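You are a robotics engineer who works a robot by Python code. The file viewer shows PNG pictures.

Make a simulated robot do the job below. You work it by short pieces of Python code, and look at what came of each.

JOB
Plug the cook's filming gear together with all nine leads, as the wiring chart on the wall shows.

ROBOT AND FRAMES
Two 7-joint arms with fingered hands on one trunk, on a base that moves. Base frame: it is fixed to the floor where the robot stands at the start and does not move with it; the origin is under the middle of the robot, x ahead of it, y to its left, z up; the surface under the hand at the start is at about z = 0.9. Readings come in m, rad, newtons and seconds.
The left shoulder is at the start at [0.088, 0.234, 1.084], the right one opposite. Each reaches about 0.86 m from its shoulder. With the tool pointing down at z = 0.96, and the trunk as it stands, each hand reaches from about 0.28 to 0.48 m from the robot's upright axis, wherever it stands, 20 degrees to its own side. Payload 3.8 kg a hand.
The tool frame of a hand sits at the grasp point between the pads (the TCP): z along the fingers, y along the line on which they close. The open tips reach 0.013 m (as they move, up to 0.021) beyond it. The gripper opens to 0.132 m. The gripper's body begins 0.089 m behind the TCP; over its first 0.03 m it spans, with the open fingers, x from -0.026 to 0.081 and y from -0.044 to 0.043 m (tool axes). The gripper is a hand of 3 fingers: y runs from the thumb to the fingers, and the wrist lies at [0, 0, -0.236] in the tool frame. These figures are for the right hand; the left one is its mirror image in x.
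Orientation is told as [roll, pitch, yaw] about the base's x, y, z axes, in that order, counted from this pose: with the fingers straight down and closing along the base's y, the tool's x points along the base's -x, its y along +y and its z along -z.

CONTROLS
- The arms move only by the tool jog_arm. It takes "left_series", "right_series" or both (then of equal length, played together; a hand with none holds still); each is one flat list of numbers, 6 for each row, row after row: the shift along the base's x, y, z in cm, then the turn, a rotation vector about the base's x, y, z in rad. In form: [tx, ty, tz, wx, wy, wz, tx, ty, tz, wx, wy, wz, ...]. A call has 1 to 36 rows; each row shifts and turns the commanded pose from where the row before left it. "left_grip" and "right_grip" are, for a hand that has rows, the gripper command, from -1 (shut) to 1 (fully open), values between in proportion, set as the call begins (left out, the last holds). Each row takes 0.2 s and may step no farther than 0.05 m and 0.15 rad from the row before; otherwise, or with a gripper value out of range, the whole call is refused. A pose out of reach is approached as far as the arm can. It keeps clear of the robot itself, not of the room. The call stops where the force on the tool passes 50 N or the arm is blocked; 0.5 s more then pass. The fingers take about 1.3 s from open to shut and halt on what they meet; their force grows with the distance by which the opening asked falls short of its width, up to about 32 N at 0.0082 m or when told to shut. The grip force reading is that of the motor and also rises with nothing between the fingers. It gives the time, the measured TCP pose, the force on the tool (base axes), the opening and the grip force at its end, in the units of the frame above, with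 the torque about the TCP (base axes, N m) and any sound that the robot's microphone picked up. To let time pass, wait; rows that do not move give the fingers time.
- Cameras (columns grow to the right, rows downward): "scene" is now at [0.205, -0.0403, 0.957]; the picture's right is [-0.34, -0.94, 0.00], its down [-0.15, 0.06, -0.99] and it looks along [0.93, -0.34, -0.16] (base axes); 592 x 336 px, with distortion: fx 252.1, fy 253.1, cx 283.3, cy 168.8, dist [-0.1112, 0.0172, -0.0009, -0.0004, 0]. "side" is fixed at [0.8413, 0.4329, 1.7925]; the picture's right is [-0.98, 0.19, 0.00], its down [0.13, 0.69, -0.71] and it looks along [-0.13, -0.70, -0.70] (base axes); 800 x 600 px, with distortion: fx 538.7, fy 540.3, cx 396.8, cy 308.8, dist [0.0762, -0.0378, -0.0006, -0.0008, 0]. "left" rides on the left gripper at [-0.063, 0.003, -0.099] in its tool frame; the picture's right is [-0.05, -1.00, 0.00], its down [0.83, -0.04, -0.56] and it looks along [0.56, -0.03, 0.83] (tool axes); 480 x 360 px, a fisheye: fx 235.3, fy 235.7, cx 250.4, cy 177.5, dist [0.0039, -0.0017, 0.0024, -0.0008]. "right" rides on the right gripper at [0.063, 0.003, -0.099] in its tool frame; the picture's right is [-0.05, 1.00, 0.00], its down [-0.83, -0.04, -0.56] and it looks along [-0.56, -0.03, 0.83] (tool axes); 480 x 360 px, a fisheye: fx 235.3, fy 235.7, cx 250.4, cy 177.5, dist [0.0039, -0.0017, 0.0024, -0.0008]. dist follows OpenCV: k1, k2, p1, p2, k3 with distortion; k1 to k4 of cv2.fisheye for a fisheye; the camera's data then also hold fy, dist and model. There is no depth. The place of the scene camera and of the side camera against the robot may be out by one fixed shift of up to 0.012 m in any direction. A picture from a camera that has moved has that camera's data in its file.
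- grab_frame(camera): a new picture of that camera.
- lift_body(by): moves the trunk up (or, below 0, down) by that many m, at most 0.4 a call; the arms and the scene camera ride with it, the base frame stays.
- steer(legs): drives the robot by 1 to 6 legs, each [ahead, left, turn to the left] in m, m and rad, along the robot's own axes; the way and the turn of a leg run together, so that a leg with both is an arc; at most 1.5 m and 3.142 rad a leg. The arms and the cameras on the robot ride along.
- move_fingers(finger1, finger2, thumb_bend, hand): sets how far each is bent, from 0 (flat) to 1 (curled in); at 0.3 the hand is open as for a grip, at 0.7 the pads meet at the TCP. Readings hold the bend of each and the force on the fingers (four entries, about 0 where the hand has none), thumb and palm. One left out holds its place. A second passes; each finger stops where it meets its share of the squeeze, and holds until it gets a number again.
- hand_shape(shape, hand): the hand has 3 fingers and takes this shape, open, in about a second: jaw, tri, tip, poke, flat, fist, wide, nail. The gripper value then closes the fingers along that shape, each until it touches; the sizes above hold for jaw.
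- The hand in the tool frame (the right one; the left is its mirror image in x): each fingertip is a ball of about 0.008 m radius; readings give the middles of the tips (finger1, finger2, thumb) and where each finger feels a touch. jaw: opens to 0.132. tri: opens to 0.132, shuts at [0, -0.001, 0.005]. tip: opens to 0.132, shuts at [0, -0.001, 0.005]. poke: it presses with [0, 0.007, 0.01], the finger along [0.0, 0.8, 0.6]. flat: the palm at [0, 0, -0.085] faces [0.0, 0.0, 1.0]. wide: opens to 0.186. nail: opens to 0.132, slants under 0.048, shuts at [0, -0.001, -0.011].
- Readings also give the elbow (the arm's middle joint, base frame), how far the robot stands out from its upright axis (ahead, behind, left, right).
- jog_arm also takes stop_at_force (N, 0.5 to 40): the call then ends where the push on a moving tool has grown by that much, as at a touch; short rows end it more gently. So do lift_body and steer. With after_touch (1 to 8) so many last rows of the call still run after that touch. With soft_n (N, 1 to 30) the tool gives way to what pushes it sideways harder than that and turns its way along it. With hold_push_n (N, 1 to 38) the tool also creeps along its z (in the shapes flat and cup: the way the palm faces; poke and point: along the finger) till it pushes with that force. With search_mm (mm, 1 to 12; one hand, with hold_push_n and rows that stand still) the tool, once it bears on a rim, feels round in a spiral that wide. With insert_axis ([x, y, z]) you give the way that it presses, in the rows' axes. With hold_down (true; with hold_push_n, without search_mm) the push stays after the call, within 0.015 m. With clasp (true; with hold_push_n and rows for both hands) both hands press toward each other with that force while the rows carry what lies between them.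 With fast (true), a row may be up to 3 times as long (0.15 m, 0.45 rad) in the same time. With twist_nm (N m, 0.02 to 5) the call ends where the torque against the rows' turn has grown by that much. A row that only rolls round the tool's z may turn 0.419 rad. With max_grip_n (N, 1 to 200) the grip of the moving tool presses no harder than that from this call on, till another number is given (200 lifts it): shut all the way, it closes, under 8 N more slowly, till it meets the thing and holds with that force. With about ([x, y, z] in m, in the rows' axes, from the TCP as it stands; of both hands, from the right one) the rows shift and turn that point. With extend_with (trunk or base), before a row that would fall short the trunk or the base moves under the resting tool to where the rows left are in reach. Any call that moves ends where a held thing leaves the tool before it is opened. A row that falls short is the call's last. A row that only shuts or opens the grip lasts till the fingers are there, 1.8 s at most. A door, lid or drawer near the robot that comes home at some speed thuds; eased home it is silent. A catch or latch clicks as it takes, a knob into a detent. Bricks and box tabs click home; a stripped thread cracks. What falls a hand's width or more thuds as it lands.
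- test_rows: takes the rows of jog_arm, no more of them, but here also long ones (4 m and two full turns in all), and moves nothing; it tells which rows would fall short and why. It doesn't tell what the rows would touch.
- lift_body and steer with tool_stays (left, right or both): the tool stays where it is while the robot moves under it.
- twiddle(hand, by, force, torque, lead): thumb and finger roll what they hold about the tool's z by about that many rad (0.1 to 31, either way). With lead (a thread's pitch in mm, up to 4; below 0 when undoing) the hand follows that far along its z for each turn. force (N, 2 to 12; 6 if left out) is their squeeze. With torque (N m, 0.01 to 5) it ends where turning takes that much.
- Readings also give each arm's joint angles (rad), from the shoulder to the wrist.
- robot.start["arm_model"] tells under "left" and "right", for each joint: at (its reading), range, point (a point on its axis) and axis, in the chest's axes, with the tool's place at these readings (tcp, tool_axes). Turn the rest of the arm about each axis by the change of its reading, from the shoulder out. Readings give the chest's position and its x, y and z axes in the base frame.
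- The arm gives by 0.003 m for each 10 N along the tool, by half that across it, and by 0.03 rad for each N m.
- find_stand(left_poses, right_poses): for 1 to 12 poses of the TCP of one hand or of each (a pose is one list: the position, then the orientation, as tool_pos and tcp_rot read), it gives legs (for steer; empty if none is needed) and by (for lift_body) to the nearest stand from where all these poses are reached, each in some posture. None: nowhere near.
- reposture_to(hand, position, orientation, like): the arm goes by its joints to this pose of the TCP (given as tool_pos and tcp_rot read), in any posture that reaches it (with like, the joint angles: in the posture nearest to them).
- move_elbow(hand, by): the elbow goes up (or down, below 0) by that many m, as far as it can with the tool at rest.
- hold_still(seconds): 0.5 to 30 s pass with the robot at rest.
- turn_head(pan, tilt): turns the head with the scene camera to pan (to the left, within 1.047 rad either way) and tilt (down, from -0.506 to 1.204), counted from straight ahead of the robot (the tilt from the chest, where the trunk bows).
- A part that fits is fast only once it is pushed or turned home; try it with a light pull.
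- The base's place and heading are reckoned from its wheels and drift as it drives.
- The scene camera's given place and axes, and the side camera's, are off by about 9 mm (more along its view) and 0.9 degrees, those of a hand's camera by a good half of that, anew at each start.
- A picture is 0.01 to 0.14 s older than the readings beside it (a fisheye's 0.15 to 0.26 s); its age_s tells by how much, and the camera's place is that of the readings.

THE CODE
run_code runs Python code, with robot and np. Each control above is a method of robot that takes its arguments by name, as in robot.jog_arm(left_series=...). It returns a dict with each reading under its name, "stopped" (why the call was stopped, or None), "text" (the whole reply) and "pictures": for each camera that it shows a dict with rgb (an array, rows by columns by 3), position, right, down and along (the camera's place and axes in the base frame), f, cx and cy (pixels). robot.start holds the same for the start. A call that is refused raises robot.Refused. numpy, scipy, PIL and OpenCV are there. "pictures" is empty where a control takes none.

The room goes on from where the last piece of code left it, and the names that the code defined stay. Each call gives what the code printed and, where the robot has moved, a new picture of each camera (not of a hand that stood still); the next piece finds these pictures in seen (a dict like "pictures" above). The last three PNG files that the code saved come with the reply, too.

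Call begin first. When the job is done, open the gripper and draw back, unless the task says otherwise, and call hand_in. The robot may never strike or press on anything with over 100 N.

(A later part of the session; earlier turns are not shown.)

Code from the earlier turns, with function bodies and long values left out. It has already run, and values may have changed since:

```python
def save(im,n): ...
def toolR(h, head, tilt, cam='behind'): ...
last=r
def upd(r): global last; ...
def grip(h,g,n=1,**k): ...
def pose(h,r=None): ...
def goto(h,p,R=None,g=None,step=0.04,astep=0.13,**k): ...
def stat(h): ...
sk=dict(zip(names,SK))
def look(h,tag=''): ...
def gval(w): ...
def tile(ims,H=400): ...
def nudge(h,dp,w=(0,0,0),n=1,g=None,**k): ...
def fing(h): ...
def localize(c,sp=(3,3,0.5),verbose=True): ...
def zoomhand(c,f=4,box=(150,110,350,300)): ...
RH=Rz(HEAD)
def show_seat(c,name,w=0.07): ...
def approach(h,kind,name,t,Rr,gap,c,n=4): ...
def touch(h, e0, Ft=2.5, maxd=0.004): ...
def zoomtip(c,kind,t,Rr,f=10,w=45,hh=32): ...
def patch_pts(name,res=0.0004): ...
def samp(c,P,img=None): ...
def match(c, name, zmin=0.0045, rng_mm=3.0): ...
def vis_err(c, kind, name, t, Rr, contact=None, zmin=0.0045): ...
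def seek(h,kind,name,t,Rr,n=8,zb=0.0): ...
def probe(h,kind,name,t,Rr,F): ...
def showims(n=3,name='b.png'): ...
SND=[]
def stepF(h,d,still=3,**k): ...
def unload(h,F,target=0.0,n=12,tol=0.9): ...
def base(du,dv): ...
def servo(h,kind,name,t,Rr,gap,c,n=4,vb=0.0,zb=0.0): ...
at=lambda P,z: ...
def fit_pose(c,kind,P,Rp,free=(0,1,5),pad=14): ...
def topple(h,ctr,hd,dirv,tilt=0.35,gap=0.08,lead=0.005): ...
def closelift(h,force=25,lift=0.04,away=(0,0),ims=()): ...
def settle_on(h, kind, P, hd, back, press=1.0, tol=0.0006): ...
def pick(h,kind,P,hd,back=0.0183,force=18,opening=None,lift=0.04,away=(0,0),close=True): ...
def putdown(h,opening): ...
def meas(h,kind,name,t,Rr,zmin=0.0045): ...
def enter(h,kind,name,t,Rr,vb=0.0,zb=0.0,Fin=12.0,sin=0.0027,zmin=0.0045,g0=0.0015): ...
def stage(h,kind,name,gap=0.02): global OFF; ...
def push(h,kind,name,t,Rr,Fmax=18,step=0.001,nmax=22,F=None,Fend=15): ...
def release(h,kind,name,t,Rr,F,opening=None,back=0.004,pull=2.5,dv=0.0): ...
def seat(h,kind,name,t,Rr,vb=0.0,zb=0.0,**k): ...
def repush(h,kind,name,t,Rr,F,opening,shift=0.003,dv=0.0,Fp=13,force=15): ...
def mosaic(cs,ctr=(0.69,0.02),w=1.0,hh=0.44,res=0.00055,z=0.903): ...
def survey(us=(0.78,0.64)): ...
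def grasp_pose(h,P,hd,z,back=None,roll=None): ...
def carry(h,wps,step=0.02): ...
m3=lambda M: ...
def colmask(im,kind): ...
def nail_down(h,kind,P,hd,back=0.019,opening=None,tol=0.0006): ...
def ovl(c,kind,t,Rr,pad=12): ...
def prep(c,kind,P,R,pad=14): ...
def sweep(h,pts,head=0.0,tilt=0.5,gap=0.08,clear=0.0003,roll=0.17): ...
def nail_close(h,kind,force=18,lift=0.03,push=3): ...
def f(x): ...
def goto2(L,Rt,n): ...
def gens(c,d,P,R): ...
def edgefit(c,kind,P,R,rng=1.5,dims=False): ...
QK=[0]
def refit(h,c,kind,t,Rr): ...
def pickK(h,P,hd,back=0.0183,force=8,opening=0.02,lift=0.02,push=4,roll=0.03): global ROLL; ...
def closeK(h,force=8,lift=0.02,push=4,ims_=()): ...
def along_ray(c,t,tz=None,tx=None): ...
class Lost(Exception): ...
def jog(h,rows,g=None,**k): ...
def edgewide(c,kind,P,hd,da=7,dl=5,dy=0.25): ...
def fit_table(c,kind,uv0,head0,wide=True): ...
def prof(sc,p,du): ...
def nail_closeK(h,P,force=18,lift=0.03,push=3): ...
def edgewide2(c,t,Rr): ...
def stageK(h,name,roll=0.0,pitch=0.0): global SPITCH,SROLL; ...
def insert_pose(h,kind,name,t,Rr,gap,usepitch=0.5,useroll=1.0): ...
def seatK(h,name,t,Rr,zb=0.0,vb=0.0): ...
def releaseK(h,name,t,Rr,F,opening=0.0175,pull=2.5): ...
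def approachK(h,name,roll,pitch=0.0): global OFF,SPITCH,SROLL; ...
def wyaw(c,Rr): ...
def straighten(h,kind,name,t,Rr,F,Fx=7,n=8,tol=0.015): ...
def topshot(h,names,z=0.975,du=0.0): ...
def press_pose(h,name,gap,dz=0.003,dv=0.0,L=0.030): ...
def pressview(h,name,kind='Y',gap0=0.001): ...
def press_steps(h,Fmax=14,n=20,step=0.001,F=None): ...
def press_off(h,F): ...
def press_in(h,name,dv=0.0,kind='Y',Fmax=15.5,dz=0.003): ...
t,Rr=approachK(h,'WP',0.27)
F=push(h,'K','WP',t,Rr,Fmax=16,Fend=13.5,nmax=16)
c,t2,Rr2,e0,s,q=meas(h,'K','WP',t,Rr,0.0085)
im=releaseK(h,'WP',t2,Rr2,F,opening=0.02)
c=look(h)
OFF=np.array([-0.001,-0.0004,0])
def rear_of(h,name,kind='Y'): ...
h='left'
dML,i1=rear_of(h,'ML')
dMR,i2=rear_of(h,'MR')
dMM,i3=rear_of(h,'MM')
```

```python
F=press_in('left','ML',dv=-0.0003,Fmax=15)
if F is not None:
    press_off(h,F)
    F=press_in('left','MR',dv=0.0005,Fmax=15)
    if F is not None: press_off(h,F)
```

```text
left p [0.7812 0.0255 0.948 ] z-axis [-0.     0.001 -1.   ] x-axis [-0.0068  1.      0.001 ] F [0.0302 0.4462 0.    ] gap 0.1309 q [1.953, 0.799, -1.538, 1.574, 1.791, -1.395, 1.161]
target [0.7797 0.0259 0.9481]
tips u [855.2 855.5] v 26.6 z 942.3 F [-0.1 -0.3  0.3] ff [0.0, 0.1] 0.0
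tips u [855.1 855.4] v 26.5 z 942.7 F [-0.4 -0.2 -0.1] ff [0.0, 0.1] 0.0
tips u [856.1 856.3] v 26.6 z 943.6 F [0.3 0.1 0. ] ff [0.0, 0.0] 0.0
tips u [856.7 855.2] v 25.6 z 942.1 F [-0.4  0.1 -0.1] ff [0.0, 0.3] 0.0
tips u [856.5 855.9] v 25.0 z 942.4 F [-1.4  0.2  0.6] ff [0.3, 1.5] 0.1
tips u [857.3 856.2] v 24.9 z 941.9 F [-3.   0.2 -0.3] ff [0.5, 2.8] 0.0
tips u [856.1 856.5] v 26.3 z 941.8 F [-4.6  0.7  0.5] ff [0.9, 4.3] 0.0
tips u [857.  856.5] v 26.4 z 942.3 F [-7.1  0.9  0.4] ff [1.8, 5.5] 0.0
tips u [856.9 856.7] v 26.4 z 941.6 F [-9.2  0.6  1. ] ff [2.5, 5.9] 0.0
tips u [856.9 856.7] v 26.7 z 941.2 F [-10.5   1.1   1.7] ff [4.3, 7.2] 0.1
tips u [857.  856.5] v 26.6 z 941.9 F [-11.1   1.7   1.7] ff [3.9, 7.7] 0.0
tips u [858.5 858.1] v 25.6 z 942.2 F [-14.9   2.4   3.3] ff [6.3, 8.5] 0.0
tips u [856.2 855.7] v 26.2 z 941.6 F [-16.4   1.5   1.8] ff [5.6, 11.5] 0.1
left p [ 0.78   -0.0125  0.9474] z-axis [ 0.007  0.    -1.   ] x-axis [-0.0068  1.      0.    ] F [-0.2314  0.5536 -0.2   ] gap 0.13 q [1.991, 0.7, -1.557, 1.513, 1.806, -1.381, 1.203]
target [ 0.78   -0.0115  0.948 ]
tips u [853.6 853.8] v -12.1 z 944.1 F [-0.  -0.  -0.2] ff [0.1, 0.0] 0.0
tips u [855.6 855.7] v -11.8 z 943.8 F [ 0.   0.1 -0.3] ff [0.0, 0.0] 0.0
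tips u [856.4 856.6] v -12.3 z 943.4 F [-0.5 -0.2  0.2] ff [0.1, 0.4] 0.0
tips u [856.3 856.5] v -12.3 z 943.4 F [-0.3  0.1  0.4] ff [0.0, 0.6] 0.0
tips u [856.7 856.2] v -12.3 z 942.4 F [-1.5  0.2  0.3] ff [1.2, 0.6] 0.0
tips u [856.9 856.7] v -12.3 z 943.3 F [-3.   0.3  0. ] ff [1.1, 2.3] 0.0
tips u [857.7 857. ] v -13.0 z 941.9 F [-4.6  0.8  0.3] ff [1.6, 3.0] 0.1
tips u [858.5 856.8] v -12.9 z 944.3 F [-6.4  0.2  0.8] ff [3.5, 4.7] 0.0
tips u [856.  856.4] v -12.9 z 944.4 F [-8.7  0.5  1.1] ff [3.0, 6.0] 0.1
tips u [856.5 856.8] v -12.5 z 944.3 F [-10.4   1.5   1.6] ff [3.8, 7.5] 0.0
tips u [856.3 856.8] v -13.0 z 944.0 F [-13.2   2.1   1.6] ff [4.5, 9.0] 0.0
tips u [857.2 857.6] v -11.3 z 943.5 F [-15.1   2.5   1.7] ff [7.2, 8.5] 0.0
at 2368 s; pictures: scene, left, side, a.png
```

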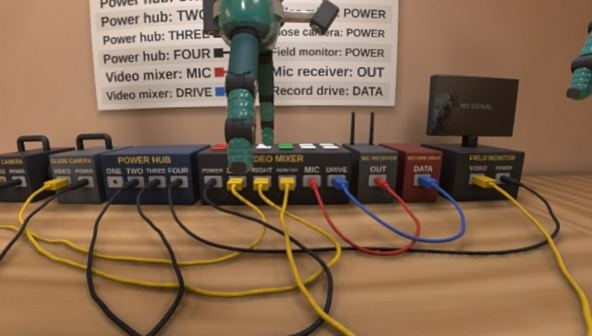

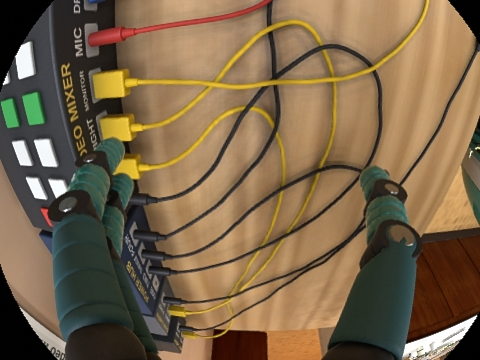

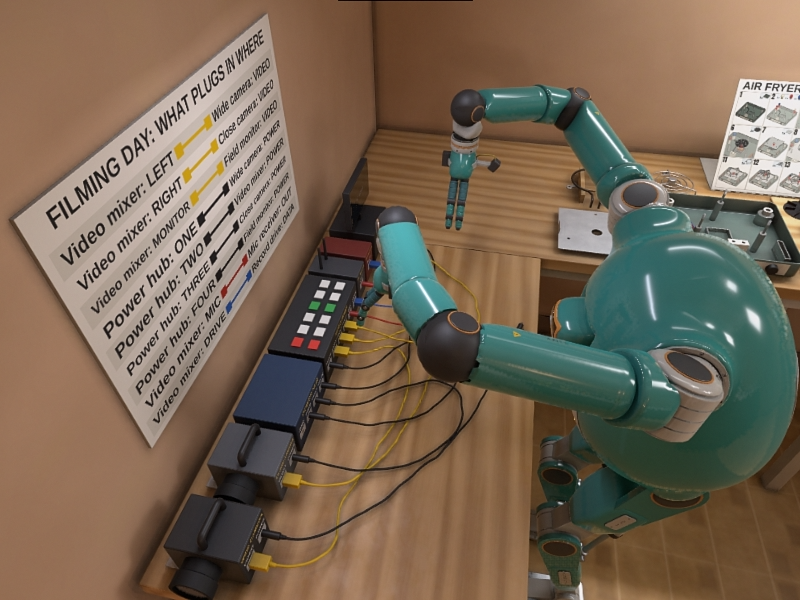

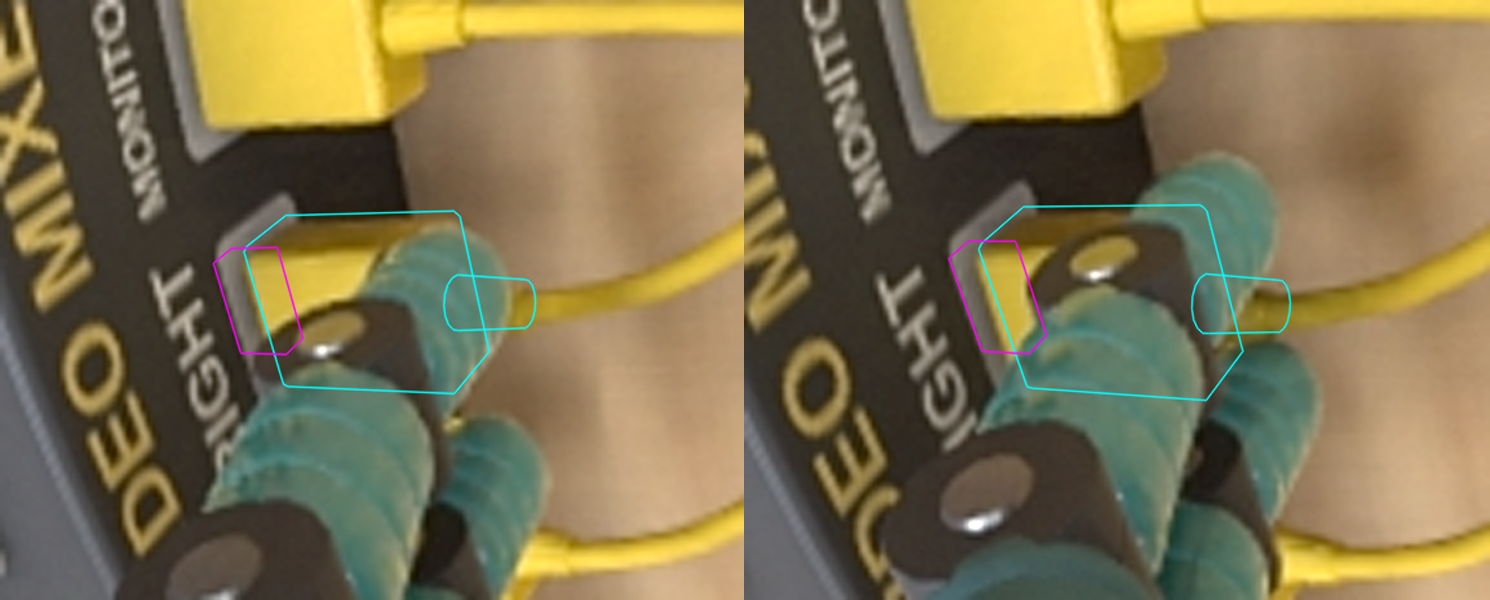

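```python
goto('left',[0.70,0.28,1.06],toolR('left',0.3,0))
h='right'; goto(h,[0.78,-0.362,1.03],toolR(h,0,0))
dFV,i1=rear_of(h,'FV'); dDA,i3=rear_of(h,'DATA','B'); dMD,i2=rear_of(h,'MD','B'); save(tile([i1,i3,i2],600),'a.png')
```

```text
FV front [-1.5 -0.  -0. ] rear [-31.5   1.3  -0. ] yaw -0.045
DATA front [-0.4  0.4 -0. ] rear [-30.4  -0.1  -0. ] yaw 0.015
MD front [-0.5  0.  -0. ] rear [-30.4  -2.2  -0. ] yaw 0.073
at 2385 s; pictures: scene, right, left, side, a.png
```

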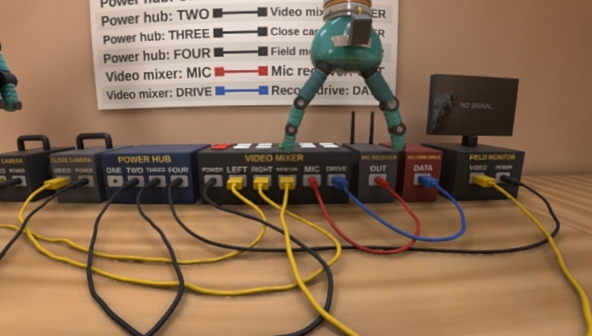

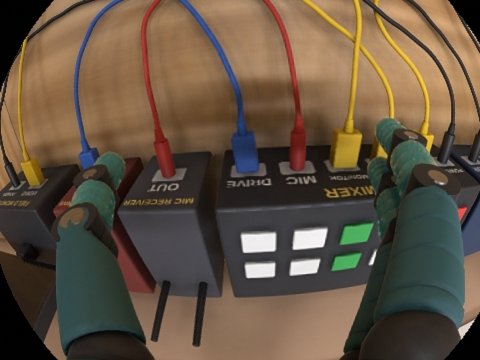

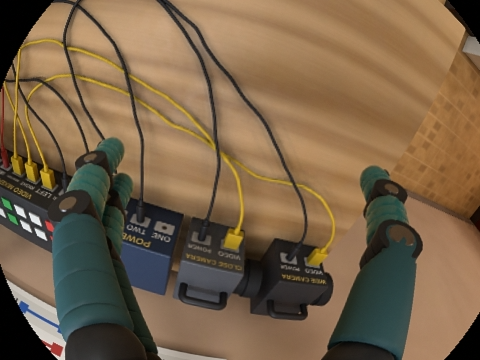

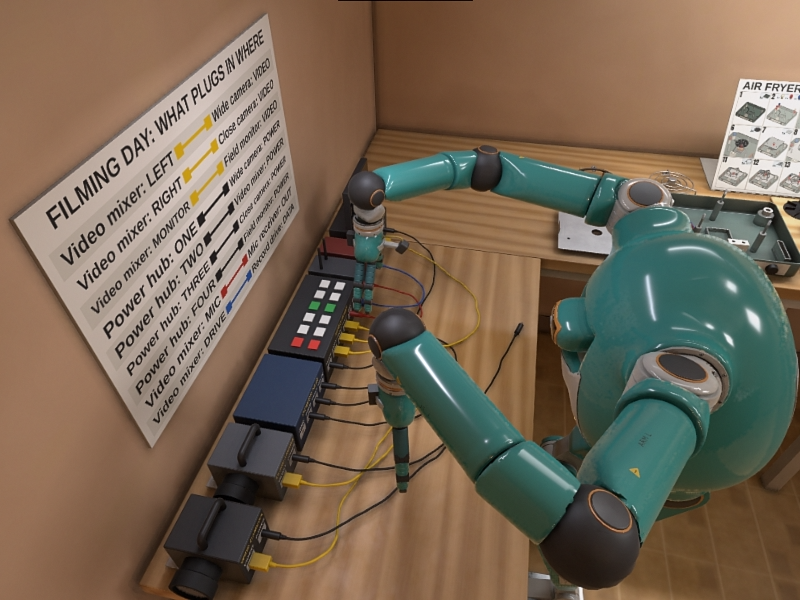

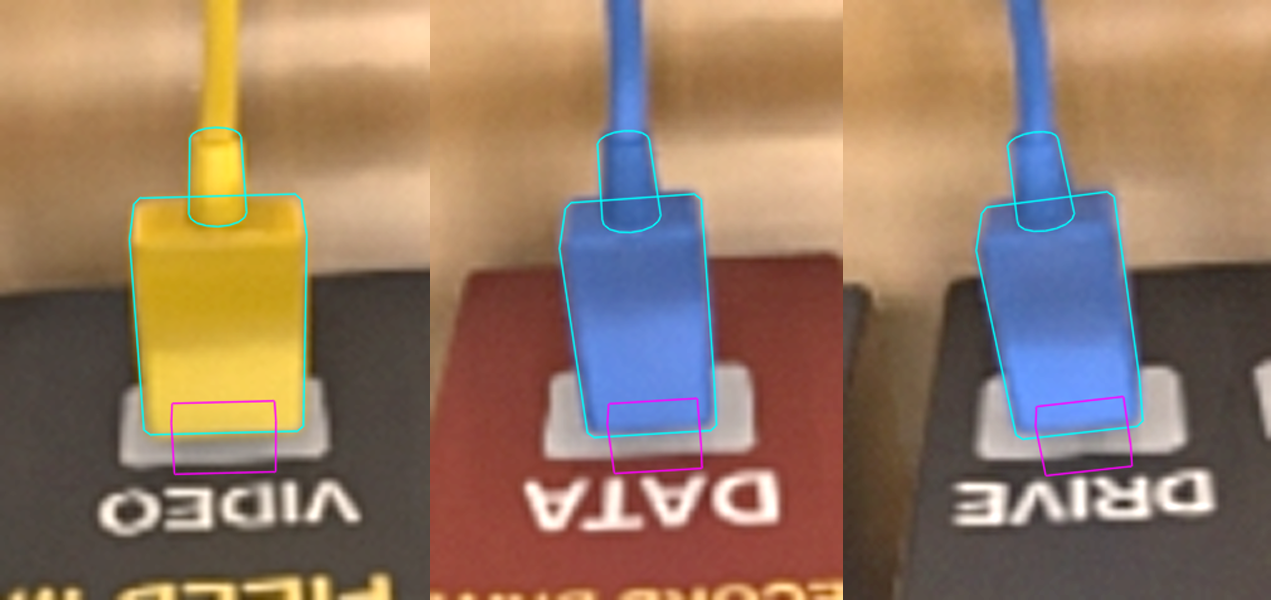

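```python
F=press_in('right','MD',dv=-0.0011,kind='B',Fmax=14.5)
if F is not None:
    press_off(h,F)
    F=press_in('right','FV',dv=0.0007,Fmax=14.5)
    if F is not None: press_off(h,F)
```

```text
right p [ 0.7827 -0.1265  0.9482] z-axis [ 0.005  -0.0019 -1.    ] x-axis [-0.0158  0.9999 -0.002 ] F [-0.6995 -0.4008  0.2   ] gap 0.1294 q [1.695, 0.799, -1.175, 1.6, 1.567, -1.639, 1.148]
target [ 0.7815 -0.1268  0.9486]
tips u [855.6 855.6] v -125.3 z 943.4 F [-0.1 -0.  -0.2] ff [0.1, 0.0] 0.1
tips u [857.2 857.2] v -126.8 z 943.3 F [-0.7 -0.1  0.2] ff [0.1, 0.0] 0.0
tips u [856.4 857.3] v -126.3 z 942.2 F [-0.2 -0.   0.1] ff [0.5, 0.0] 0.1
tips u [856.3 857.2] v -126.3 z 942.2 F [-0.8  0.1  0.2] ff [0.8, 0.0] 0.0
tips u [856.8 857.6] v -125.5 z 944.3 F [-2.2  0.3 -0.1] ff [1.6, 0.4] 0.0
tips u [857.7 858.8] v -126.8 z 942.4 F [-5.   0.7  0.6] ff [3.8, 2.2] 0.0
tips u [857.4 857.4] v -125.8 z 944.3 F [-7.1  0.6  1.2] ff [5.3, 2.0] 0.0
tips u [857.2 857.7] v -125.3 z 943.1 F [-9.3  0.2  1.4] ff [5.9, 3.7] 0.0
tips u [857.9 858.2] v -126.1 z 940.9 F [-11.1   1.8   1.8] ff [6.9, 4.6] 0.0
tips u [858.  858.7] v -124.0 z 943.7 F [-11.7   1.7   1.4] ff [7.1, 4.8] 0.0
tips u [859.5 860.6] v -124.7 z 944.4 F [-14.9   1.6   1.5] ff [7.4, 7.8] 0.1
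right p [ 0.7847 -0.361   0.9487] z-axis [ 0.001  0.001 -1.   ] x-axis [-0.0078  1.      0.001 ] F [-0.884 -0.478 -0.2  ] gap 0.1291 q [1.494, 1.323, -1.089, 1.674, 1.634, -1.585, 0.691]
target [ 0.7835 -0.3623  0.9483]
tips u [858.5 858.8] v -359.5 z 944.1 F [ 0.1  0.2 -0.5] ff [0.0, 0.2] 0.0
tips u [858.6 858.9] v -359.5 z 944.1 F [-0.   0.1 -0.2] ff [0.0, 0.1] 0.0
tips u [860.1 859.1] v -358.2 z 941.7 F [-0.9  0.1  0.4] ff [0.5, 0.9] 0.0
tips u [858.5 859.2] v -359.5 z 943.5 F [-2.1 -0.4 -0.3] ff [0.5, 2.0] 0.0
tips u [858.8 859.5] v -359.3 z 943.8 F [-4.6 -0.4  0.3] ff [1.4, 3.8] 0.0
tips u [858.6 859.3] v -358.5 z 943.4 F [-7.2 -0.9  1. ] ff [2.9, 4.7] 0.1
tips u [858.8 859.9] v -358.4 z 944.3 F [-9.2 -0.7  1.2] ff [4.6, 5.4] 0.0
tips u [859.1 859.9] v -358.3 z 943.6 F [-12.   -0.5   1.7] ff [4.8, 7.8] 0.1
tips u [860.8 859. ] v -359.0 z 944.1 F [-12.6  -0.6   0.9] ff [5.3, 8.2] 0.1
tips u [858.4 858.8] v -359.1 z 943.8 F [-16.3  -0.6   2.9] ff [7.3, 10.2] 0.1
at 2430 s; pictures: scene, right, side, a.png
```

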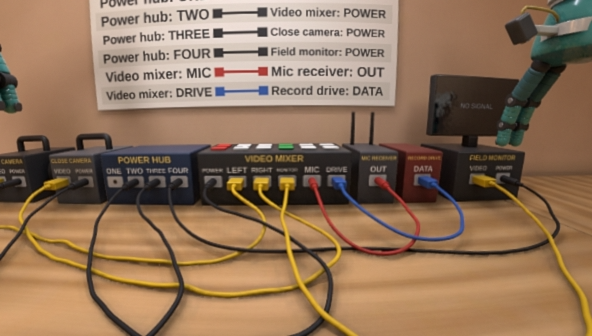

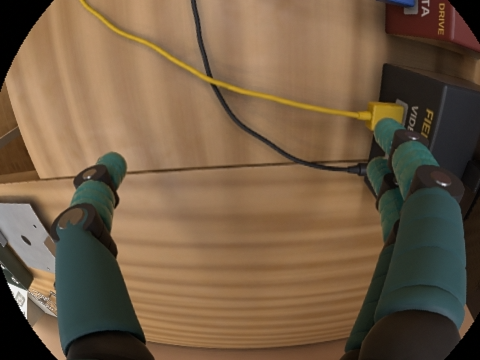

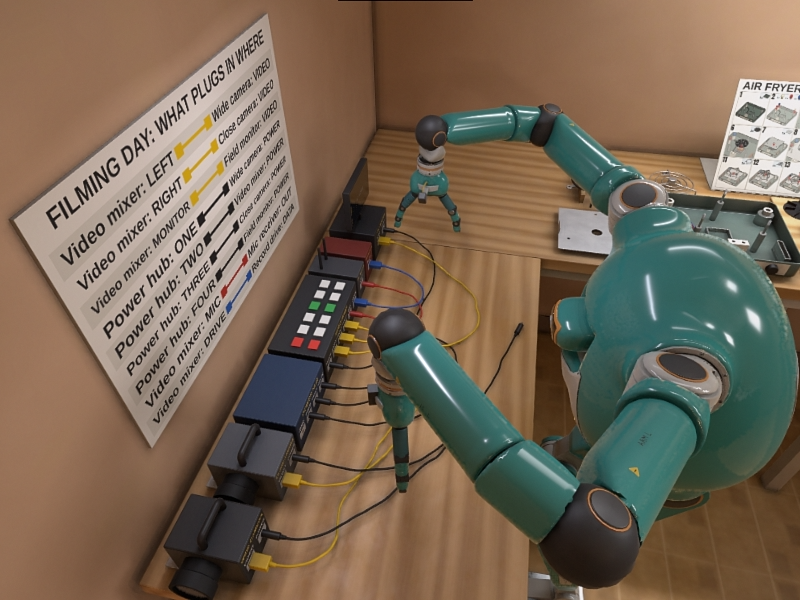

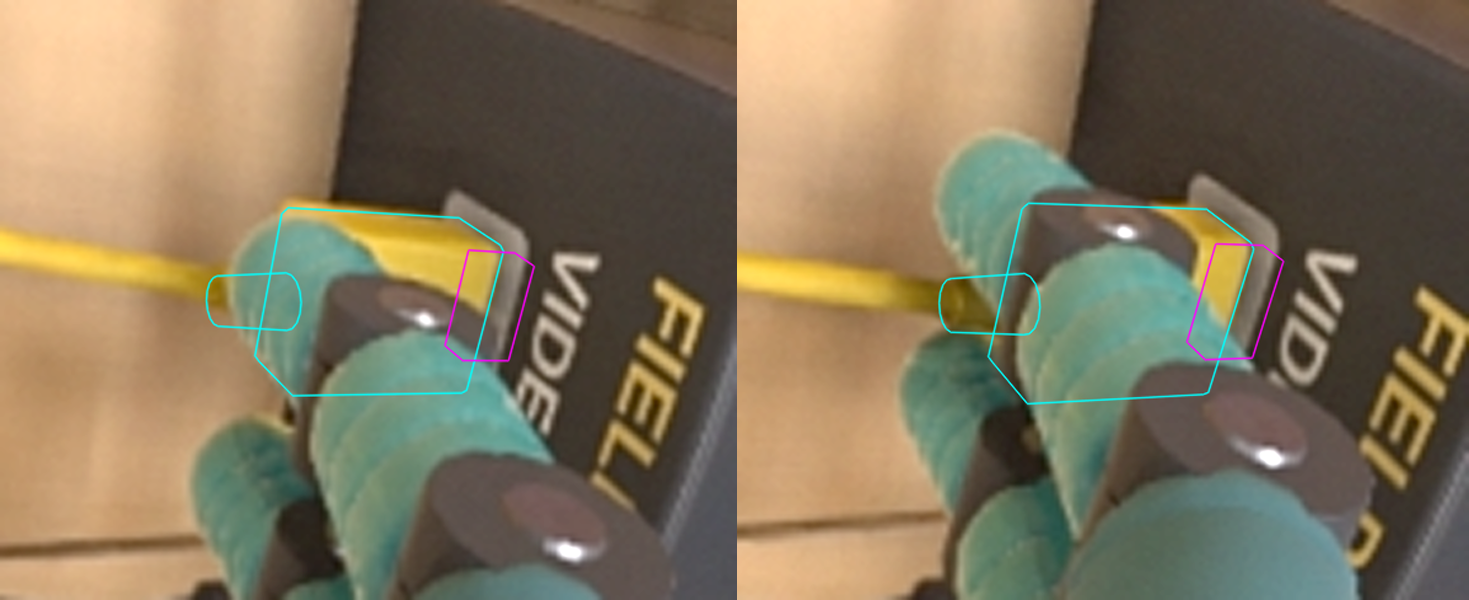

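```python
h='right'; grip(h,gval(0.06)); goto(h,[0.79,-0.37,1.04]); r=goto(h,[0.79,-0.37,1.04],toolR(h,-3.1,0)); print(r['stopped'])
o=[]
for g in [['FP'],['FV'],['DATA'],['ROUT']]: o+=topshot(h,g,du=-0.002)
save(np.hstack(o),'a.png'); o=[]
for g in [['MD','MMIC'],['MM','MR']]: o+=topshot(h,g,du=-0.002)
save(np.hstack(o),'b.png'); o=[]
goto('left',[0.68,0.36,1.06])
for g in [['ML','MP']]: o+=topshot(h,g,du=-0.002)
save(np.hstack(o),'c.png'); stat(h)
```

```text
None
right p [0.8278 0.0436 1.0059] z-axis [ 0.001  0.001 -1.   ] x-axis [0.9999 0.0114 0.001 ] F [ 0.1778 -0.6844  0.3   ] gap 0.0599 q [1.988, 0.229, -1.197, 0.794, 1.593, -1.695, 2.55]
at 2462 s; pictures: scene, right, left, side, a.png, b.png, c.png
```

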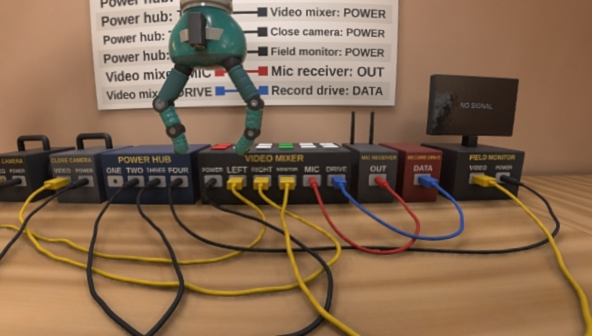

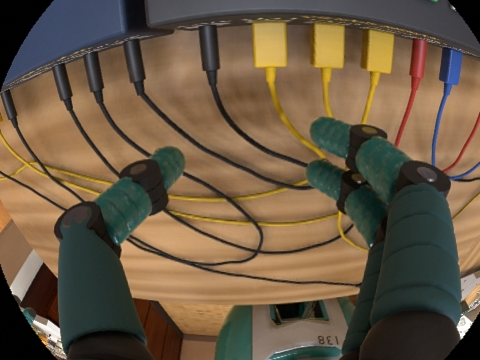

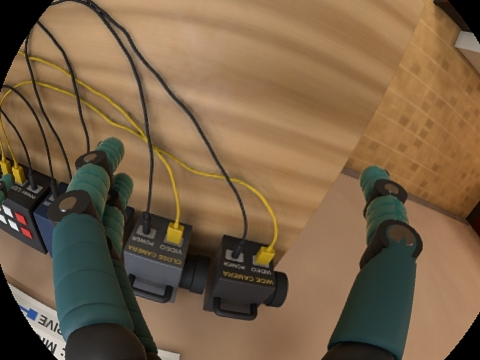

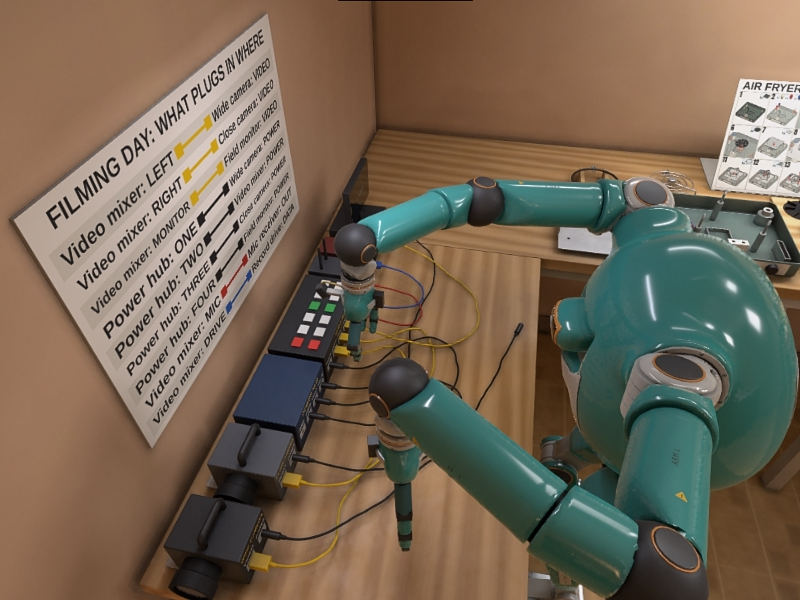

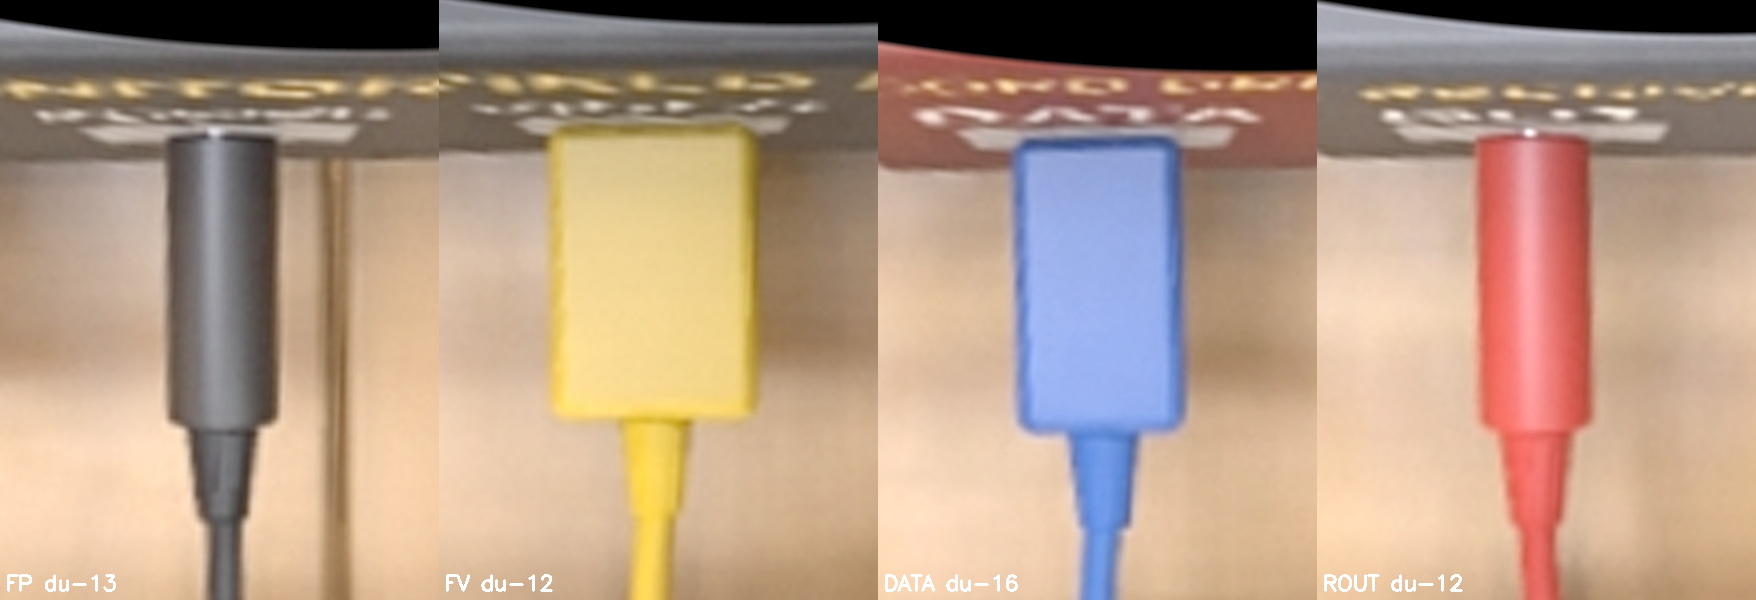

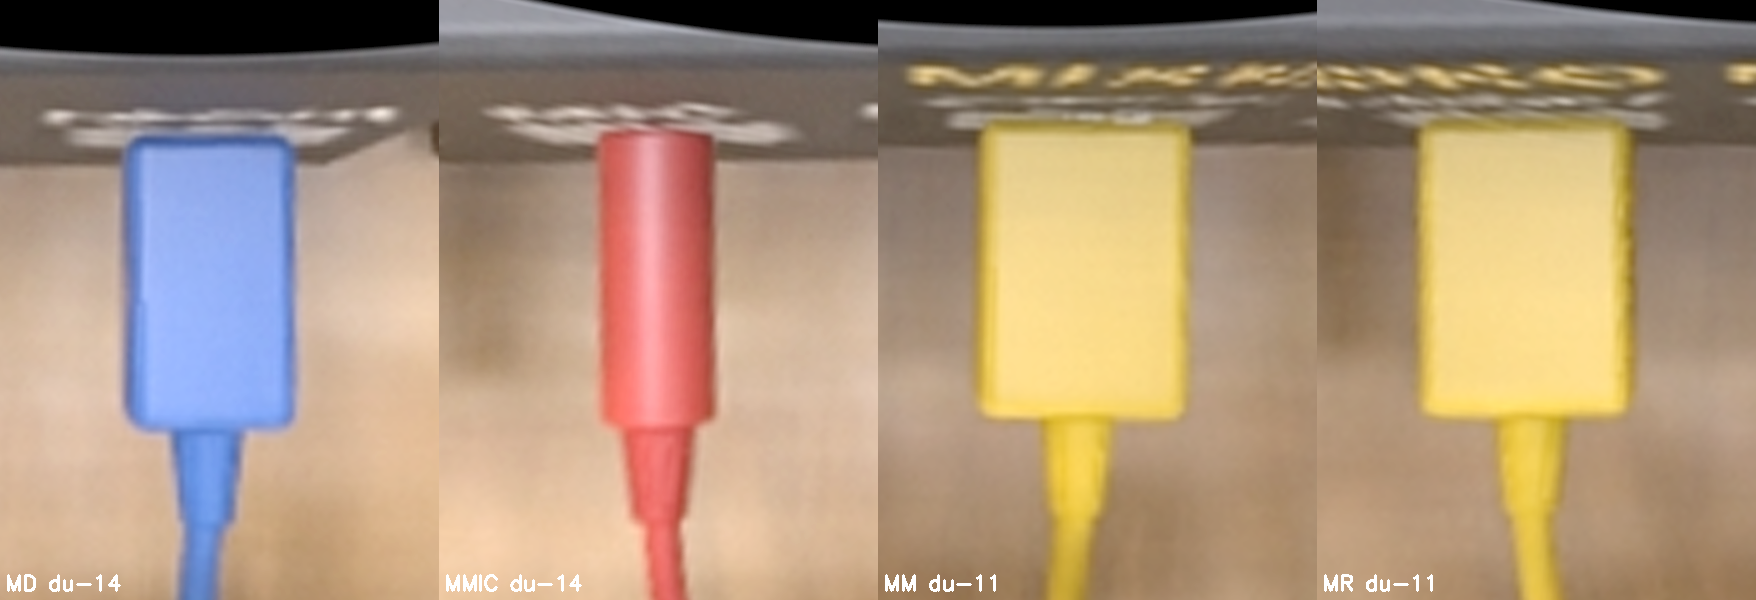

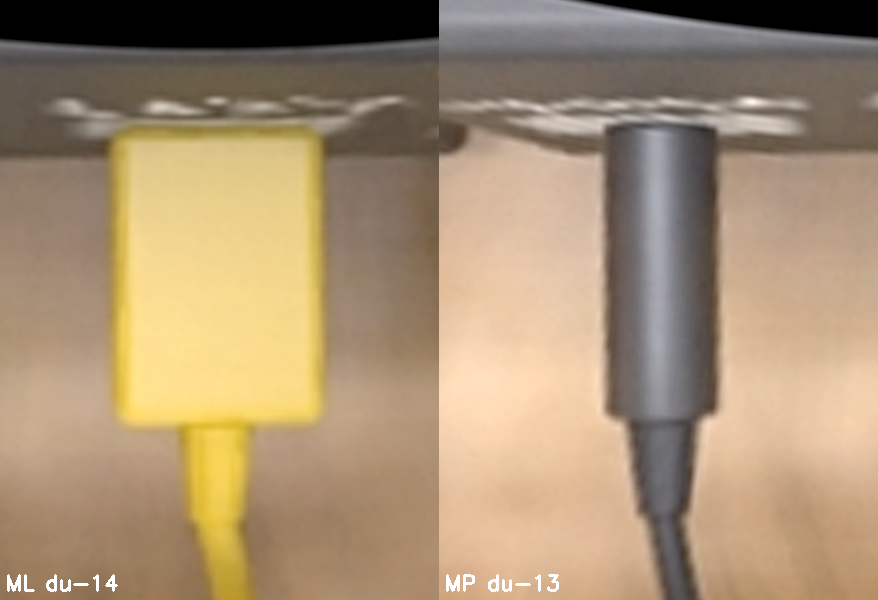

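```python
h='right'; goto(h,[0.79,-0.03,1.03],toolR(h,-1.57,0))
F=press_in(h,'MM',dv=0.0005,Fmax=14)
if F is not None:
    press_off(h,F)
    F=press_in(h,'ROUT',dv=0.0003,kind='R',Fmax=9,dz=0.001)
    fing(h)
```

```text
right p [ 0.7811 -0.0503  0.9494] z-axis [ 0.004   0.0011 -1.    ] x-axis [-0.0138  0.9999  0.001 ] F [-0.5067 -0.8622 -0.3   ] gap 0.1293 q [1.768, 0.595, -1.199, 1.456, 1.559, -1.639, 1.22]
target [ 0.7803 -0.0492  0.948 ]
tips u [853.7 854.6] v -49.2 z 944.7 F [ 0.3 -0.6 -0.4] ff [0.0, 0.1] 0.0
tips u [854.5 855.4] v -48.5 z 945.1 F [0.  0.2 0. ] ff [0.0, 0.0] 0.0
tips u [856.1 857. ] v -49.4 z 944.9 F [ 0.1  0.  -0.1] ff [0.1, 0.0] 0.1
tips u [856.1 857. ] v -49.4 z 944.9 F [-0.1  0.  -0.3] ff [0.1, 0.0] 0.0
tips u [856.9 857.8] v -48.0 z 944.6 F [-0.2  0.3 -0.6] ff [0.1, 0.3] 0.0
tips u [857.7 858.3] v -48.5 z 943.2 F [-1.5 -0.1  0.1] ff [0.6, 1.1] 0.1
tips u [857.5 856.4] v -49.1 z 944.6 F [-3.6 -0.3 -0.5] ff [1.6, 2.1] 0.0
tips u [857.2 857.9] v -49.5 z 944.7 F [-6.2 -0.5  0.4] ff [2.4, 4.5] 0.0
tips u [858.1 858.2] v -49.4 z 944.3 F [-8.7 -2.2  1. ] ff [3.5, 5.6] 0.0
tips u [856.9 858.7] v -49.0 z 944.9 F [-10.7  -1.6   1.5] ff [4.8, 7.0] 0.0
tips u [857.8 858.1] v -48.7 z 944.3 F [-12.6  -2.1   2.1] ff [6.2, 6.7] 0.0
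tips u [858.1 857.6] v -48.7 z 944.3 F [-14.2  -1.9   1.2] ff [5.3, 8.9] 0.1
right p [ 0.7809 -0.1906  0.9468] z-axis [ 0.002 -0.001 -1.   ] x-axis [-0.0118  0.9999 -0.001 ] F [-0.2533 -0.4311  0.9   ] gap 0.1302 q [1.641, 0.965, -1.155, 1.684, 1.587, -1.623, 1.065]
target [ 0.7813 -0.1905  0.9457]
tips u [854.4 855.8] v -190.2 z 941.9 F [ 0.1  0.  -0.1] ff [0.0, 0.1] 0.0
tips u [855.2 856.6] v -189.8 z 941.2 F [-0.2 -0.1  0.2] ff [0.0, 0.1] 0.0
tips u [856.9 858.4] v -190.4 z 941.9 F [-0.2  0.   0.2] ff [0.0, 0.0] 0.0
tips u [856.7 858.1] v -190.5 z 941.7 F [-0.4  0.2  0. ] ff [0.0, 0.0] 0.0
tips u [859.2 860.7] v -189.7 z 943.2 F [0.1 0.3 0.1] ff [0.0, 0.0] 0.0
tips u [860.4 861.8] v -190.8 z 942.0 F [-0.2  0.1 -0.1] ff [0.3, 0.0] 0.1
tips u [859.8 862.6] v -190.1 z 941.7 F [-1.3  0.6  0.5] ff [0.7, 0.5] 0.1
tips u [860.1 861.7] v -190.7 z 940.8 F [-2.2  0.8  0.3] ff [2.3, 1.6] 0.0
tips u [860.6 862.7] v -190.9 z 941.3 F [-3.5  0.3  0.4] ff [3.6, 1.1] 0.0
tips u [861.4 861.3] v -189.8 z 941.2 F [-5.6  0.1  1.3] ff [4.3, 3.8] 0.1
tips u [862.1 861.7] v -189.9 z 942.0 F [-6.8  0.6  0.9] ff [6.8, 4.2] 0.0
tips u [862.1 861.7] v -190.5 z 941.6 F [-8.   0.3  1.4] ff [6.2, 6.2] 0.1
tips u [874.8 872.2] v -189.0 z 944.2 F [-0.9  0.5  0.8] ff [1.8, 1.2] 0.0
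tips u [867.3 869.4] v -189.5 z 943.5 F [1.9 0.3 1.6] ff [2.7, 2.2] 0.0
tips u [867.5 869. ] v -189.9 z 943.5 F [1.6 0.4 1.1] ff [2.2, 2.1] 0.1
tips u [867.9 869.8] v -189.5 z 942.5 F [0.1 0.8 1.7] ff [2.4, 2.4] 0.1
tips u [870. 871.] v -189.8 z 943.9 F [-2.1  0.4  1.4] ff [2.1, 2.2] 0.1
tips u [870.9 871.7] v -189.2 z 942.3 F [-2.3  1.2  1.2] ff [3.1, 1.3] 0.1
tips u [871.1 871.9] v -190.4 z 943.1 F [-2.3  0.7  2.7] ff [2.9, 2.1] 0.1
tips u [872.2 872. ] v -190.7 z 942.7 F [-2.7  1.   2.4] ff [3.2, 2.1] 0.0
tips u [875.7 875.1] v -190.1 z 942.8 F [-2.8  0.5  2.4] ff [3.1, 2.5] 0.0
tips u [873.5 874. ] v -190.1 z 943.2 F [-3.8  1.5  1.8] ff [3.3, 2.7] 0.0
right gap 0.1292 gf 0.1 ff [3.3, 2.5, 0.1, 0.0, 0.0, 0.1] tips [[0.0125, 0.0728, 0.0048], [-0.0121, 0.0733, 0.0048], [-0.0001, -0.0747, 0.0045]] F [-3.5158  0.3727  2.4   ] M [ 0.034  -0.1592  0.03  ]
at 2516 s; pictures: scene, right, side, a.png
```

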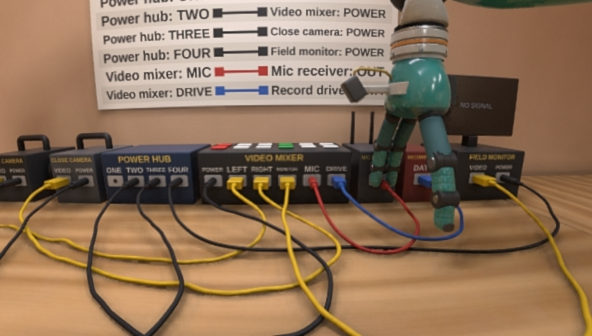

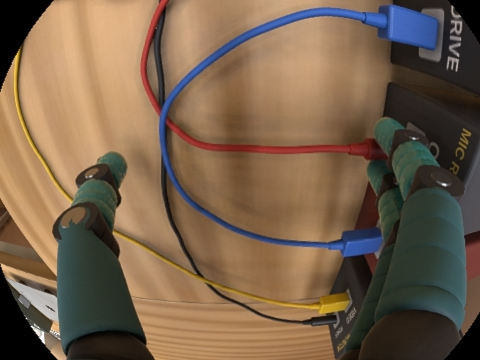

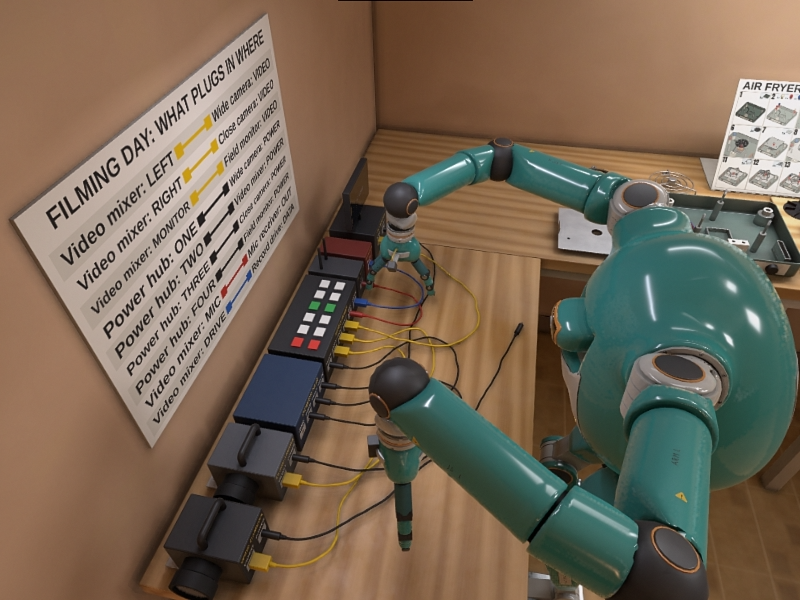

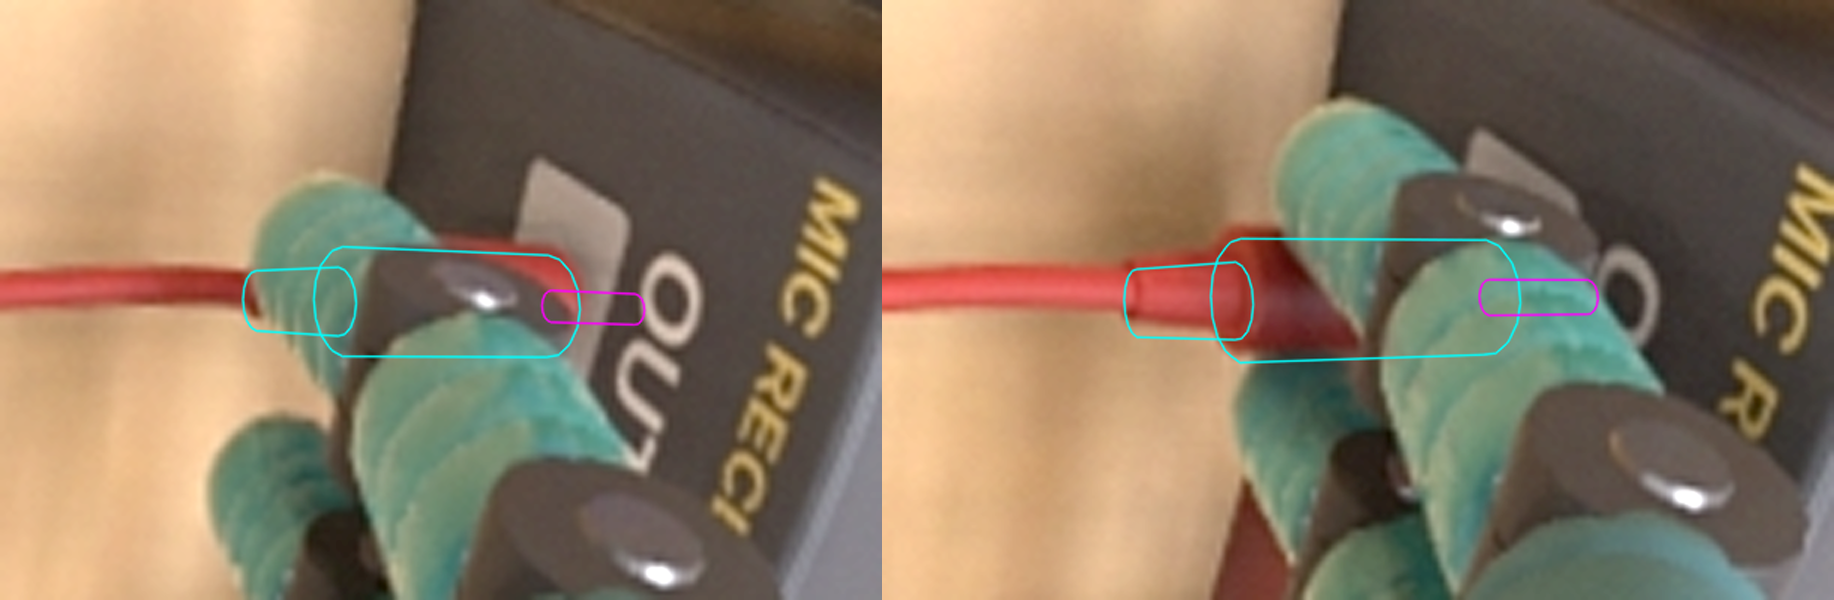

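```python
for i in range(5):
    F=stepF(h,[0,0,0.0015],still=1); print(np.round(F,1),last[h+'_finger forces'][:2])
nudge(h,[-0.002,0,0.02],n=4,stop_at_force=4); goto(h,pose(h)[0]+[-0.01,0,0.05])
grip(h,gval(0.06)); goto(h,[0.79,-0.19,1.04],toolR(h,-3.1,0))
o=[]
for g in [['ROUT'],['FP'],['DATA'],['MMIC','MM']]: o+=topshot(h,g,du=0.006)
save(np.hstack([x[:,30:-30] for x in o]),'a.png')
```

```text
[-2.6  1.2  0.7] [3.8, 1.9]
[-1.7  1.5 -0.2] [2.4, 1.3]
[ 0.8 -0.6  0.6] [0.3, 0.0]
[0.5 0.4 0.5] [0.8, 0.0]
[-0.9  0.2  1.4] [0.1, 0.0]
at 2543 s; pictures: scene, right, side, a.png
```

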